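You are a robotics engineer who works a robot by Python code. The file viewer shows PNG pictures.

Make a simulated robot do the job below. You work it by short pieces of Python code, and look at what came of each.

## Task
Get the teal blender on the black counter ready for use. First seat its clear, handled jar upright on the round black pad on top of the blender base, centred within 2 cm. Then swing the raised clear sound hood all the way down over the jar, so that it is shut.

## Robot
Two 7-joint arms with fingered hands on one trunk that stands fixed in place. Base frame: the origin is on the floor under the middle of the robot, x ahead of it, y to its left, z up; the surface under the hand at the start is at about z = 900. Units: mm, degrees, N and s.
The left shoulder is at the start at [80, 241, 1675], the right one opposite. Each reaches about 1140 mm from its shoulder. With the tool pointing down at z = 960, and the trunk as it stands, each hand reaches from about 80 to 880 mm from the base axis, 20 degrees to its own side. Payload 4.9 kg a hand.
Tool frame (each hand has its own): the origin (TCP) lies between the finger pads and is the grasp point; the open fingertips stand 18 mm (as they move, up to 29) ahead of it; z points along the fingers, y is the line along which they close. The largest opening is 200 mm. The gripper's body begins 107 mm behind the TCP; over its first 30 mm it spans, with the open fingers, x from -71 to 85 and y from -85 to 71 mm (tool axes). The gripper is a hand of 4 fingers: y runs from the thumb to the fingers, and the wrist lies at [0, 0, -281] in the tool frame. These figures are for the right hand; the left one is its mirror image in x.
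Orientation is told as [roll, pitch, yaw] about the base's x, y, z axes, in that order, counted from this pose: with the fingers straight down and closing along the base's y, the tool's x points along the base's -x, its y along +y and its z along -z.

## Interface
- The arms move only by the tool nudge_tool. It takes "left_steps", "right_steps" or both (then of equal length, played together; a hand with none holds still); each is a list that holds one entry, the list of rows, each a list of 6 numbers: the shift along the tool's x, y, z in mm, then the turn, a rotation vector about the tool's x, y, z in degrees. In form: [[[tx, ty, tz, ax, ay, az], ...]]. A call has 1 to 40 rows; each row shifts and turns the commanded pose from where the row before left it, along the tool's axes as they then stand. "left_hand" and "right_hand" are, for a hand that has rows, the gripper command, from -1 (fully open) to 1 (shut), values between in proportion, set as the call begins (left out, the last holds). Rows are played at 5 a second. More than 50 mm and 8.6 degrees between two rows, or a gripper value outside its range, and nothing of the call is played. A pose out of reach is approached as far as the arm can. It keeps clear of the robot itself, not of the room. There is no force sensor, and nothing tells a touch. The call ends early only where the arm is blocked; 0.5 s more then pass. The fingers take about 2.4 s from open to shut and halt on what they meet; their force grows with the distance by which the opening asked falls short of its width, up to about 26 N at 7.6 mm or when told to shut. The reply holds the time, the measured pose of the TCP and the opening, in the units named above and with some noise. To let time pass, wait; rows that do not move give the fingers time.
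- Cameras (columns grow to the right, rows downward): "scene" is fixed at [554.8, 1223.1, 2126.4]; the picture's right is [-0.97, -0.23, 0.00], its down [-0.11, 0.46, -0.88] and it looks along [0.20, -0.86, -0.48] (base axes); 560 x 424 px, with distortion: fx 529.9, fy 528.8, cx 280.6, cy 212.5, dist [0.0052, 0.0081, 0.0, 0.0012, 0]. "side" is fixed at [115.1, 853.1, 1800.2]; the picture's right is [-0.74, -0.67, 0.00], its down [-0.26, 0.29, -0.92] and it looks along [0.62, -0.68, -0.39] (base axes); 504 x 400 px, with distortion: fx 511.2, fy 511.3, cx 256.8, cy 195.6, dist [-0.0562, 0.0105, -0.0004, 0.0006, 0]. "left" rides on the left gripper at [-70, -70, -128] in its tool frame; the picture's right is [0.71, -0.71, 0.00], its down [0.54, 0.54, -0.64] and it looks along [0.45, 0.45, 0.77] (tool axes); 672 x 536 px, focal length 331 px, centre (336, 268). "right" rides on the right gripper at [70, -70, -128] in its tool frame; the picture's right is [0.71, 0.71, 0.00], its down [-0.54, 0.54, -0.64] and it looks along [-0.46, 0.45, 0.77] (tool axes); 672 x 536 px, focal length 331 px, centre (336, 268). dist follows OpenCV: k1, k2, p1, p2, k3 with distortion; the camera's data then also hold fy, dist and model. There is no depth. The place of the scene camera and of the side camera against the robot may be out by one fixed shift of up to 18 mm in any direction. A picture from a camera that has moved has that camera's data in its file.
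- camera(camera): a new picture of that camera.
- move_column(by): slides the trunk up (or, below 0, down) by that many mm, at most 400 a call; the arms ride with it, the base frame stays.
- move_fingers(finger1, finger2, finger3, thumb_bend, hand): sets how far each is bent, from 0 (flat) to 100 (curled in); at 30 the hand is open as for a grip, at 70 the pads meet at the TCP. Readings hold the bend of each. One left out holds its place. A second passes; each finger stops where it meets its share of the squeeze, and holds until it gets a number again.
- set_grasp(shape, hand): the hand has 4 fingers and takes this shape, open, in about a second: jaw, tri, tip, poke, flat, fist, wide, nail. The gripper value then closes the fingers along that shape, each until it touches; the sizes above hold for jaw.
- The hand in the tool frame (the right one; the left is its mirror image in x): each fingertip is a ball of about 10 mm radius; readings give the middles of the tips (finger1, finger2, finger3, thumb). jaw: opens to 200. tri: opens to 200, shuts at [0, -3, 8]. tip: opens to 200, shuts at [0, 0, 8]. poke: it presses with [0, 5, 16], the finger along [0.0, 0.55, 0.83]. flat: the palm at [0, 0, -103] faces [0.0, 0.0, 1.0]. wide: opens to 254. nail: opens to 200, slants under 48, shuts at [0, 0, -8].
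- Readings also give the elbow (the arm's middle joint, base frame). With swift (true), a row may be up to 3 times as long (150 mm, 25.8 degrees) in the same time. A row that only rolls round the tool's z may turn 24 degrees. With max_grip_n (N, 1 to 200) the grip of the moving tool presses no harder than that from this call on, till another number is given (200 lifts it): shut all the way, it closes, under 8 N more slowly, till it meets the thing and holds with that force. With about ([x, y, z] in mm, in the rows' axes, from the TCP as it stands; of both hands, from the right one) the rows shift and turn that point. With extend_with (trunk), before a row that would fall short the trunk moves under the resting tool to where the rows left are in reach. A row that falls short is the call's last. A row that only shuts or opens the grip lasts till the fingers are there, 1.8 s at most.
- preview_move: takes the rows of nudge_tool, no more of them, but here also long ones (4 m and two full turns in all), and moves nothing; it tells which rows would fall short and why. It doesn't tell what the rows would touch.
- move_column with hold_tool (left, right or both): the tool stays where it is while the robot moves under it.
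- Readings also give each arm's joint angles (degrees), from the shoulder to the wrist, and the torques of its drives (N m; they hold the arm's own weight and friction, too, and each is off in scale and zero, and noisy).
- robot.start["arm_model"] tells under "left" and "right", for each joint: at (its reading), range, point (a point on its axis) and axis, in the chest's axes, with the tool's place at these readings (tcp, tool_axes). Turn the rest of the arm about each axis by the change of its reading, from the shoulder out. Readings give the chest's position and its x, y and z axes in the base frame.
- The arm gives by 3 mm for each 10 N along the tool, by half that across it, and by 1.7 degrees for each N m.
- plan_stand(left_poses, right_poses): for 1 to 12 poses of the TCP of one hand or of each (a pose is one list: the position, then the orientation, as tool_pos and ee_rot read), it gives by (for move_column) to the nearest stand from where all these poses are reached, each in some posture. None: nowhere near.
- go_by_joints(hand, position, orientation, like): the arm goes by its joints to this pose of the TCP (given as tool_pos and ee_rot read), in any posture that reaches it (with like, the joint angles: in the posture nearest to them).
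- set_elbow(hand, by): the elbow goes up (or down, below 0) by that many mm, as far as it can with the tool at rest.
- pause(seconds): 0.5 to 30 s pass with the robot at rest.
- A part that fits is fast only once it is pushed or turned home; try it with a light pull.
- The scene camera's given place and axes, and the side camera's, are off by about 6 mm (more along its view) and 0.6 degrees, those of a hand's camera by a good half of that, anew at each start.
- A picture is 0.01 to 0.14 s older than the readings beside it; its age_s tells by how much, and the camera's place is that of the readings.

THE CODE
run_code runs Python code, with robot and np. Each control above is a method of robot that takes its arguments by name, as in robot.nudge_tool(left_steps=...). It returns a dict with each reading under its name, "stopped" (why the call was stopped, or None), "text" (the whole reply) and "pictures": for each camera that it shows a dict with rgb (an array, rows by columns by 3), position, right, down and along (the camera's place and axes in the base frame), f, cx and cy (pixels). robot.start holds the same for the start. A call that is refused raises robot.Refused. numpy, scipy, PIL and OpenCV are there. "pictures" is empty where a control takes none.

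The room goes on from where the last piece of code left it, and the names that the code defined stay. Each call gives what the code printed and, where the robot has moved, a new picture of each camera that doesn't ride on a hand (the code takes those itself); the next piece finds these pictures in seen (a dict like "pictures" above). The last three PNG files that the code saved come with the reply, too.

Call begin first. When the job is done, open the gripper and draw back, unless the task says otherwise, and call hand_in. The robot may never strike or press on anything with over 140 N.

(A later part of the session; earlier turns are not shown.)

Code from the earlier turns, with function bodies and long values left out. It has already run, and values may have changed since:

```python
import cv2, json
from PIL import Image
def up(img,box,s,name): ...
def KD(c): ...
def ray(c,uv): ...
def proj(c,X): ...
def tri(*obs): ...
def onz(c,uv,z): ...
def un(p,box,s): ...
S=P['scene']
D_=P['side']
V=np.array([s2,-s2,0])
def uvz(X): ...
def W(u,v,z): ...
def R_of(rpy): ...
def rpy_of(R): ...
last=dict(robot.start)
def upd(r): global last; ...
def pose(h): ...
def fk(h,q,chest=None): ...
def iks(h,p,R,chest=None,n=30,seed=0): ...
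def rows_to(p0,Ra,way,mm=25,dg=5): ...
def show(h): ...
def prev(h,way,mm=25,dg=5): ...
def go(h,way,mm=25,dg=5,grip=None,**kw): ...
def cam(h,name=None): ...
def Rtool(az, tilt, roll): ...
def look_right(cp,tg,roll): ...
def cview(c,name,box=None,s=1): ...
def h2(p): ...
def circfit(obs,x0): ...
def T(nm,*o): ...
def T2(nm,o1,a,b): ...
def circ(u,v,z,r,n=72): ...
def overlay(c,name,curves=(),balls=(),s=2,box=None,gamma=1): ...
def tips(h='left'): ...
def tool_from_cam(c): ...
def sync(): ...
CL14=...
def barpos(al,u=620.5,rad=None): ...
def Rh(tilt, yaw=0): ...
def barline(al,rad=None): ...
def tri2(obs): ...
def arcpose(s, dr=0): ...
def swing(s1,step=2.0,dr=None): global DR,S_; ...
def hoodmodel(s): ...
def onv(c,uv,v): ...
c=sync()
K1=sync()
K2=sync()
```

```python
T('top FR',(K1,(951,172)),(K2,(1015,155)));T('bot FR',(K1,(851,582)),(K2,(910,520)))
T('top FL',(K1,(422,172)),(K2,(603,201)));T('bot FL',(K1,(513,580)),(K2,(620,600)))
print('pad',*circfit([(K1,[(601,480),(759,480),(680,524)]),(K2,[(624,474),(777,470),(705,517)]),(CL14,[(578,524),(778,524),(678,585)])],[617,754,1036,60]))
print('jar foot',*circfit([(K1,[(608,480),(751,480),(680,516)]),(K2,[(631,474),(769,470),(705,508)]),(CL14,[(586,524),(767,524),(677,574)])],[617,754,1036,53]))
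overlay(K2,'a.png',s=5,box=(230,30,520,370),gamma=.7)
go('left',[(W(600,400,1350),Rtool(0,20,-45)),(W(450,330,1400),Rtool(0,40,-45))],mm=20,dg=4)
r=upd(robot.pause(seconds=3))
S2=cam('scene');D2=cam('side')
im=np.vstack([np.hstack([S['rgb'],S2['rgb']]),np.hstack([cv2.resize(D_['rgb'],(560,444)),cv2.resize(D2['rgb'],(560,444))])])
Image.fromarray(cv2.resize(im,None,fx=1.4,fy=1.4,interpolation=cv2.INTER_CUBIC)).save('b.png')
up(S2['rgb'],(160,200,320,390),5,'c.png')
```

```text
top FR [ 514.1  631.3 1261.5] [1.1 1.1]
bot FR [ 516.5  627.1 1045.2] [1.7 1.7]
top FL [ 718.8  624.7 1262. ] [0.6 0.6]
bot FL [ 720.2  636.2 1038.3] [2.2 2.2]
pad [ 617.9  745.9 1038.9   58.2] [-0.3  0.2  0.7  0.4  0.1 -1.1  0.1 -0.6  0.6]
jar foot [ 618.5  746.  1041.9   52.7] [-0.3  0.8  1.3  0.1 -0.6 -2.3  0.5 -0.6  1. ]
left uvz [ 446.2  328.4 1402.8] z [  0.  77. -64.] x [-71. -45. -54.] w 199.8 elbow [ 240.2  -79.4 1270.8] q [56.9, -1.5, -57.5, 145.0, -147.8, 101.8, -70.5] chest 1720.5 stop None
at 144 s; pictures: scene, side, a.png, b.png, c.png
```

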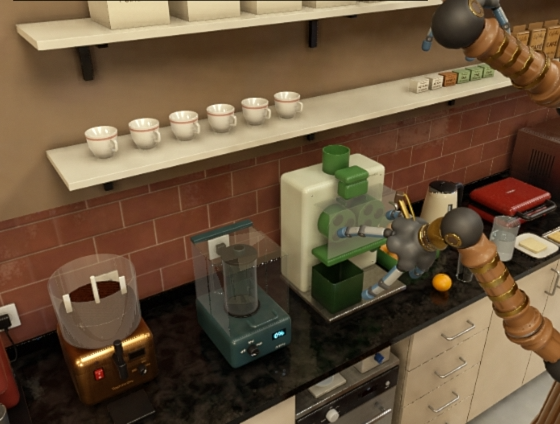

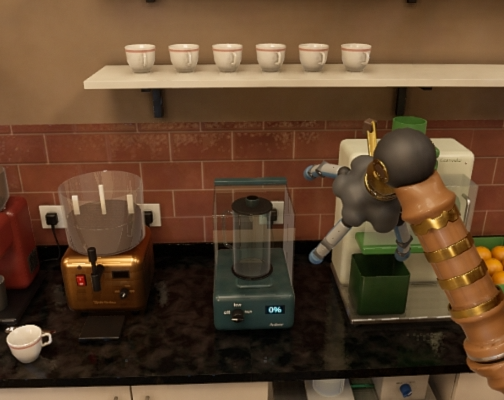

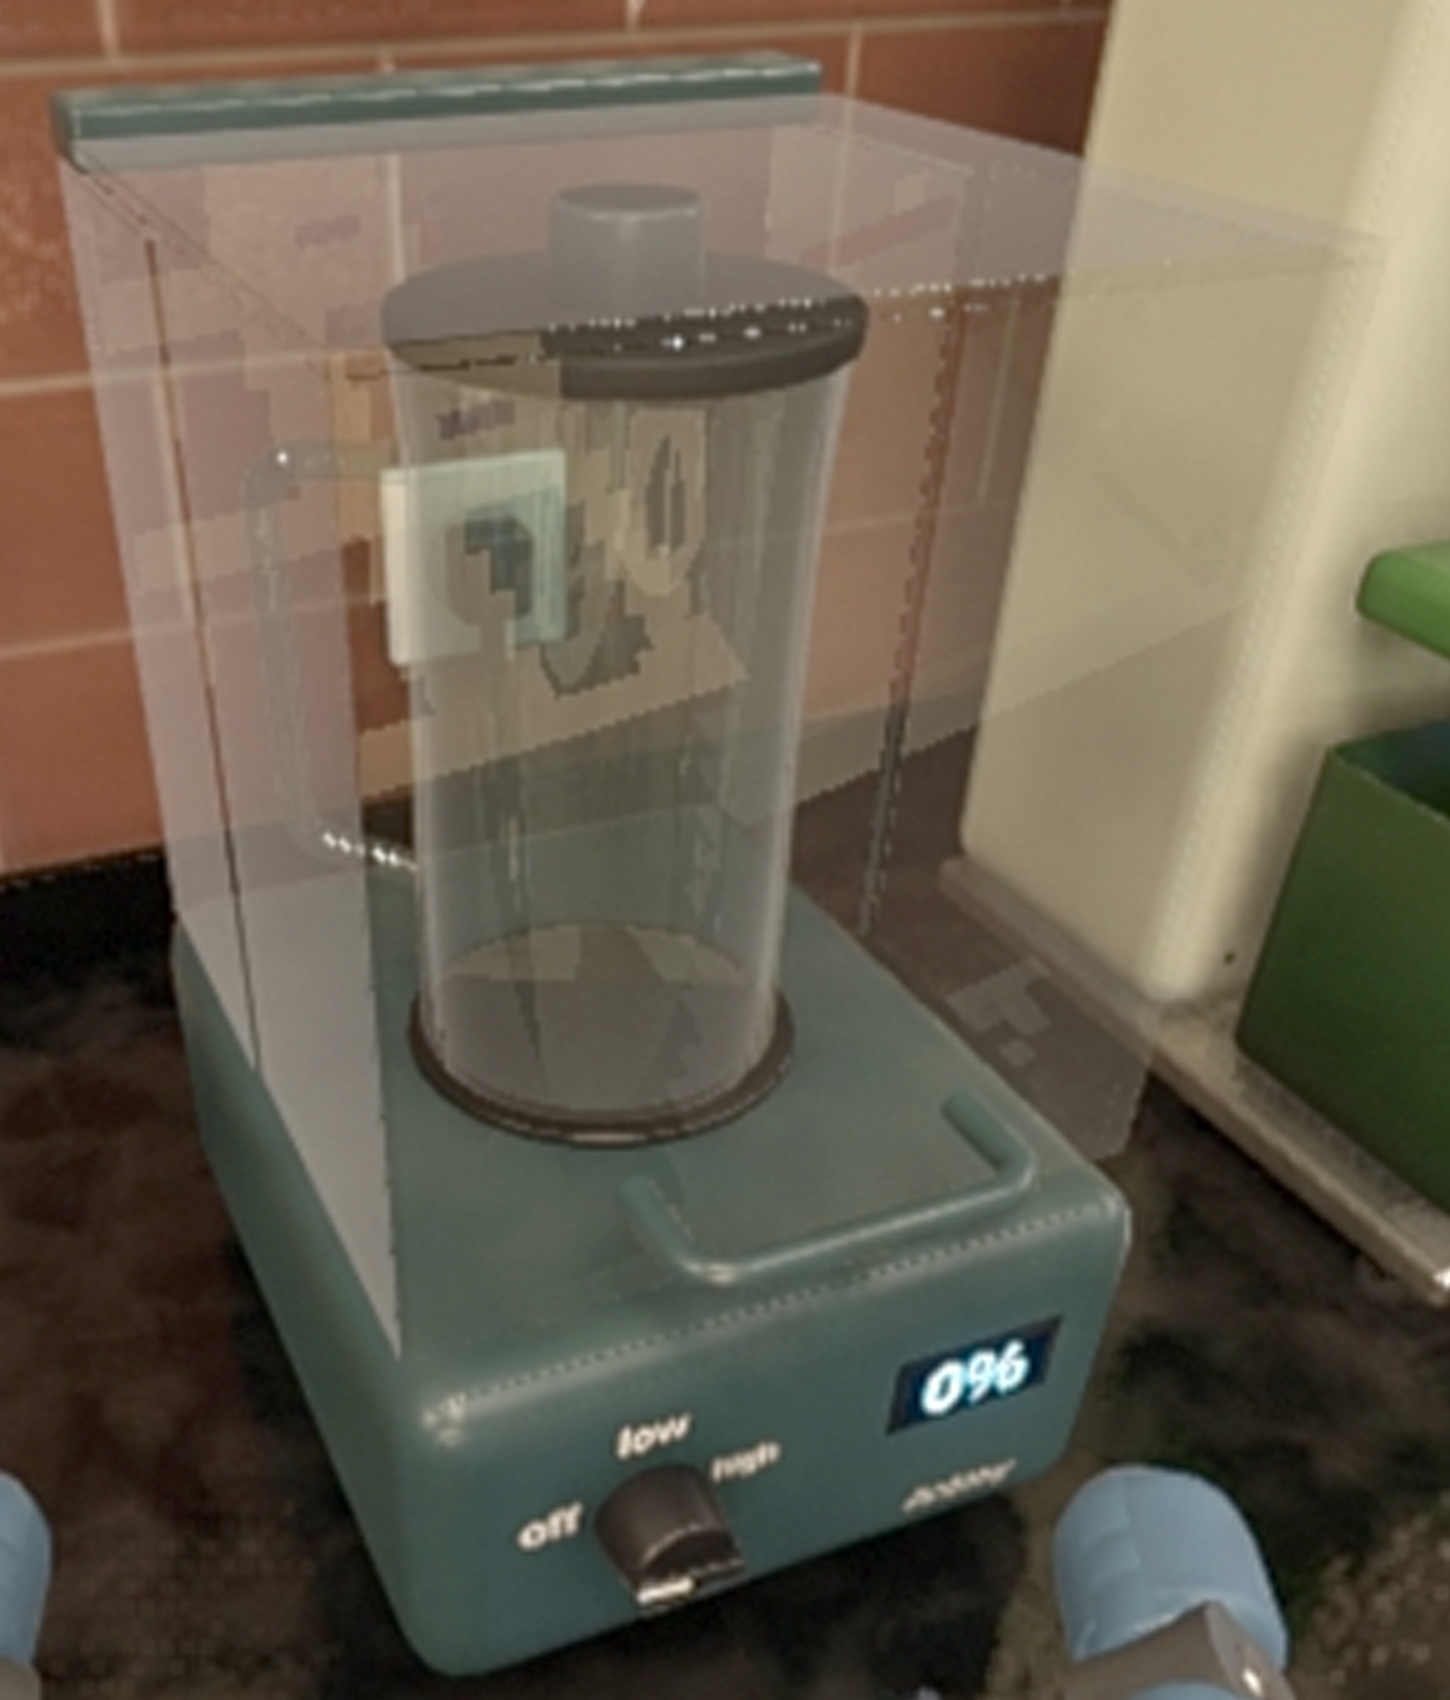

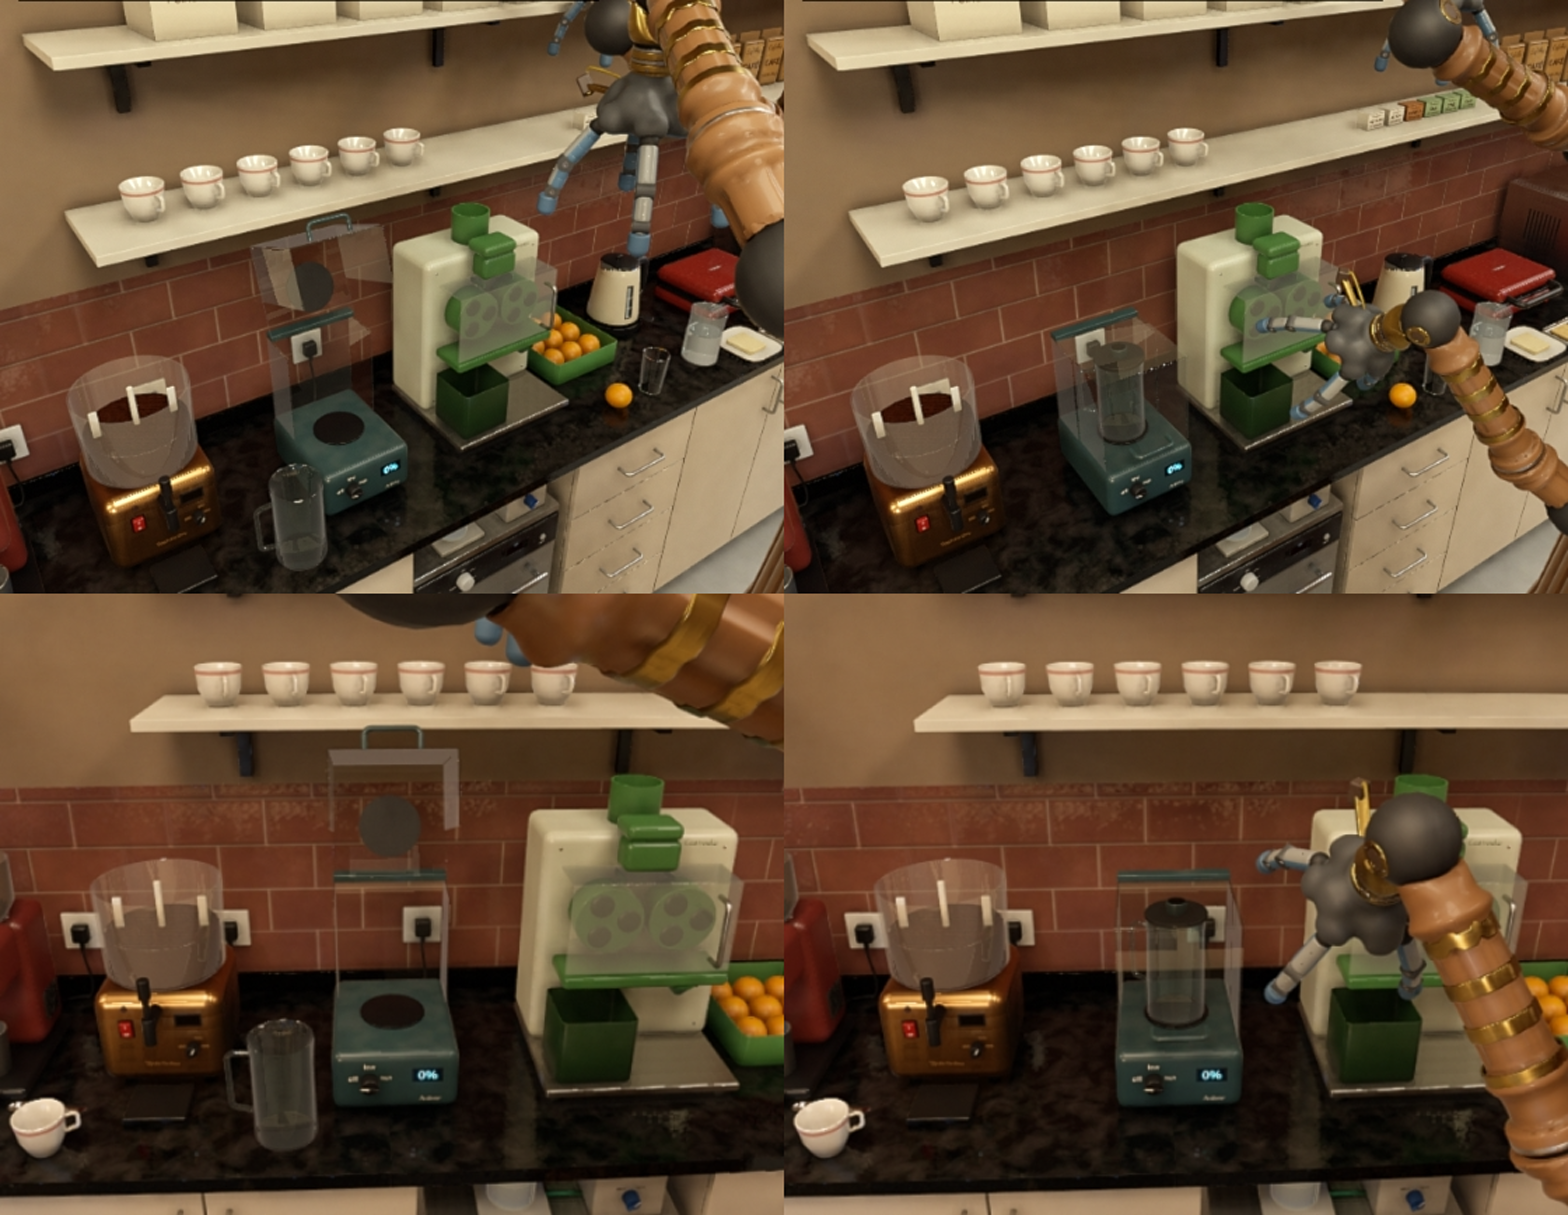

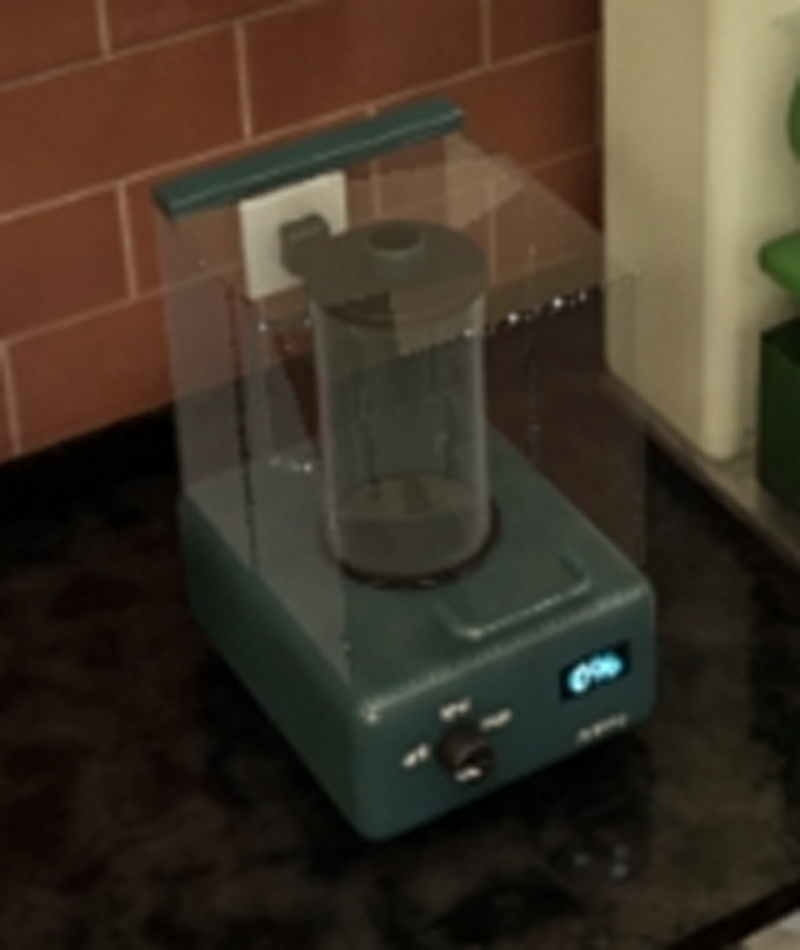

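Request:
hand_in()

```text
Handed in.
```

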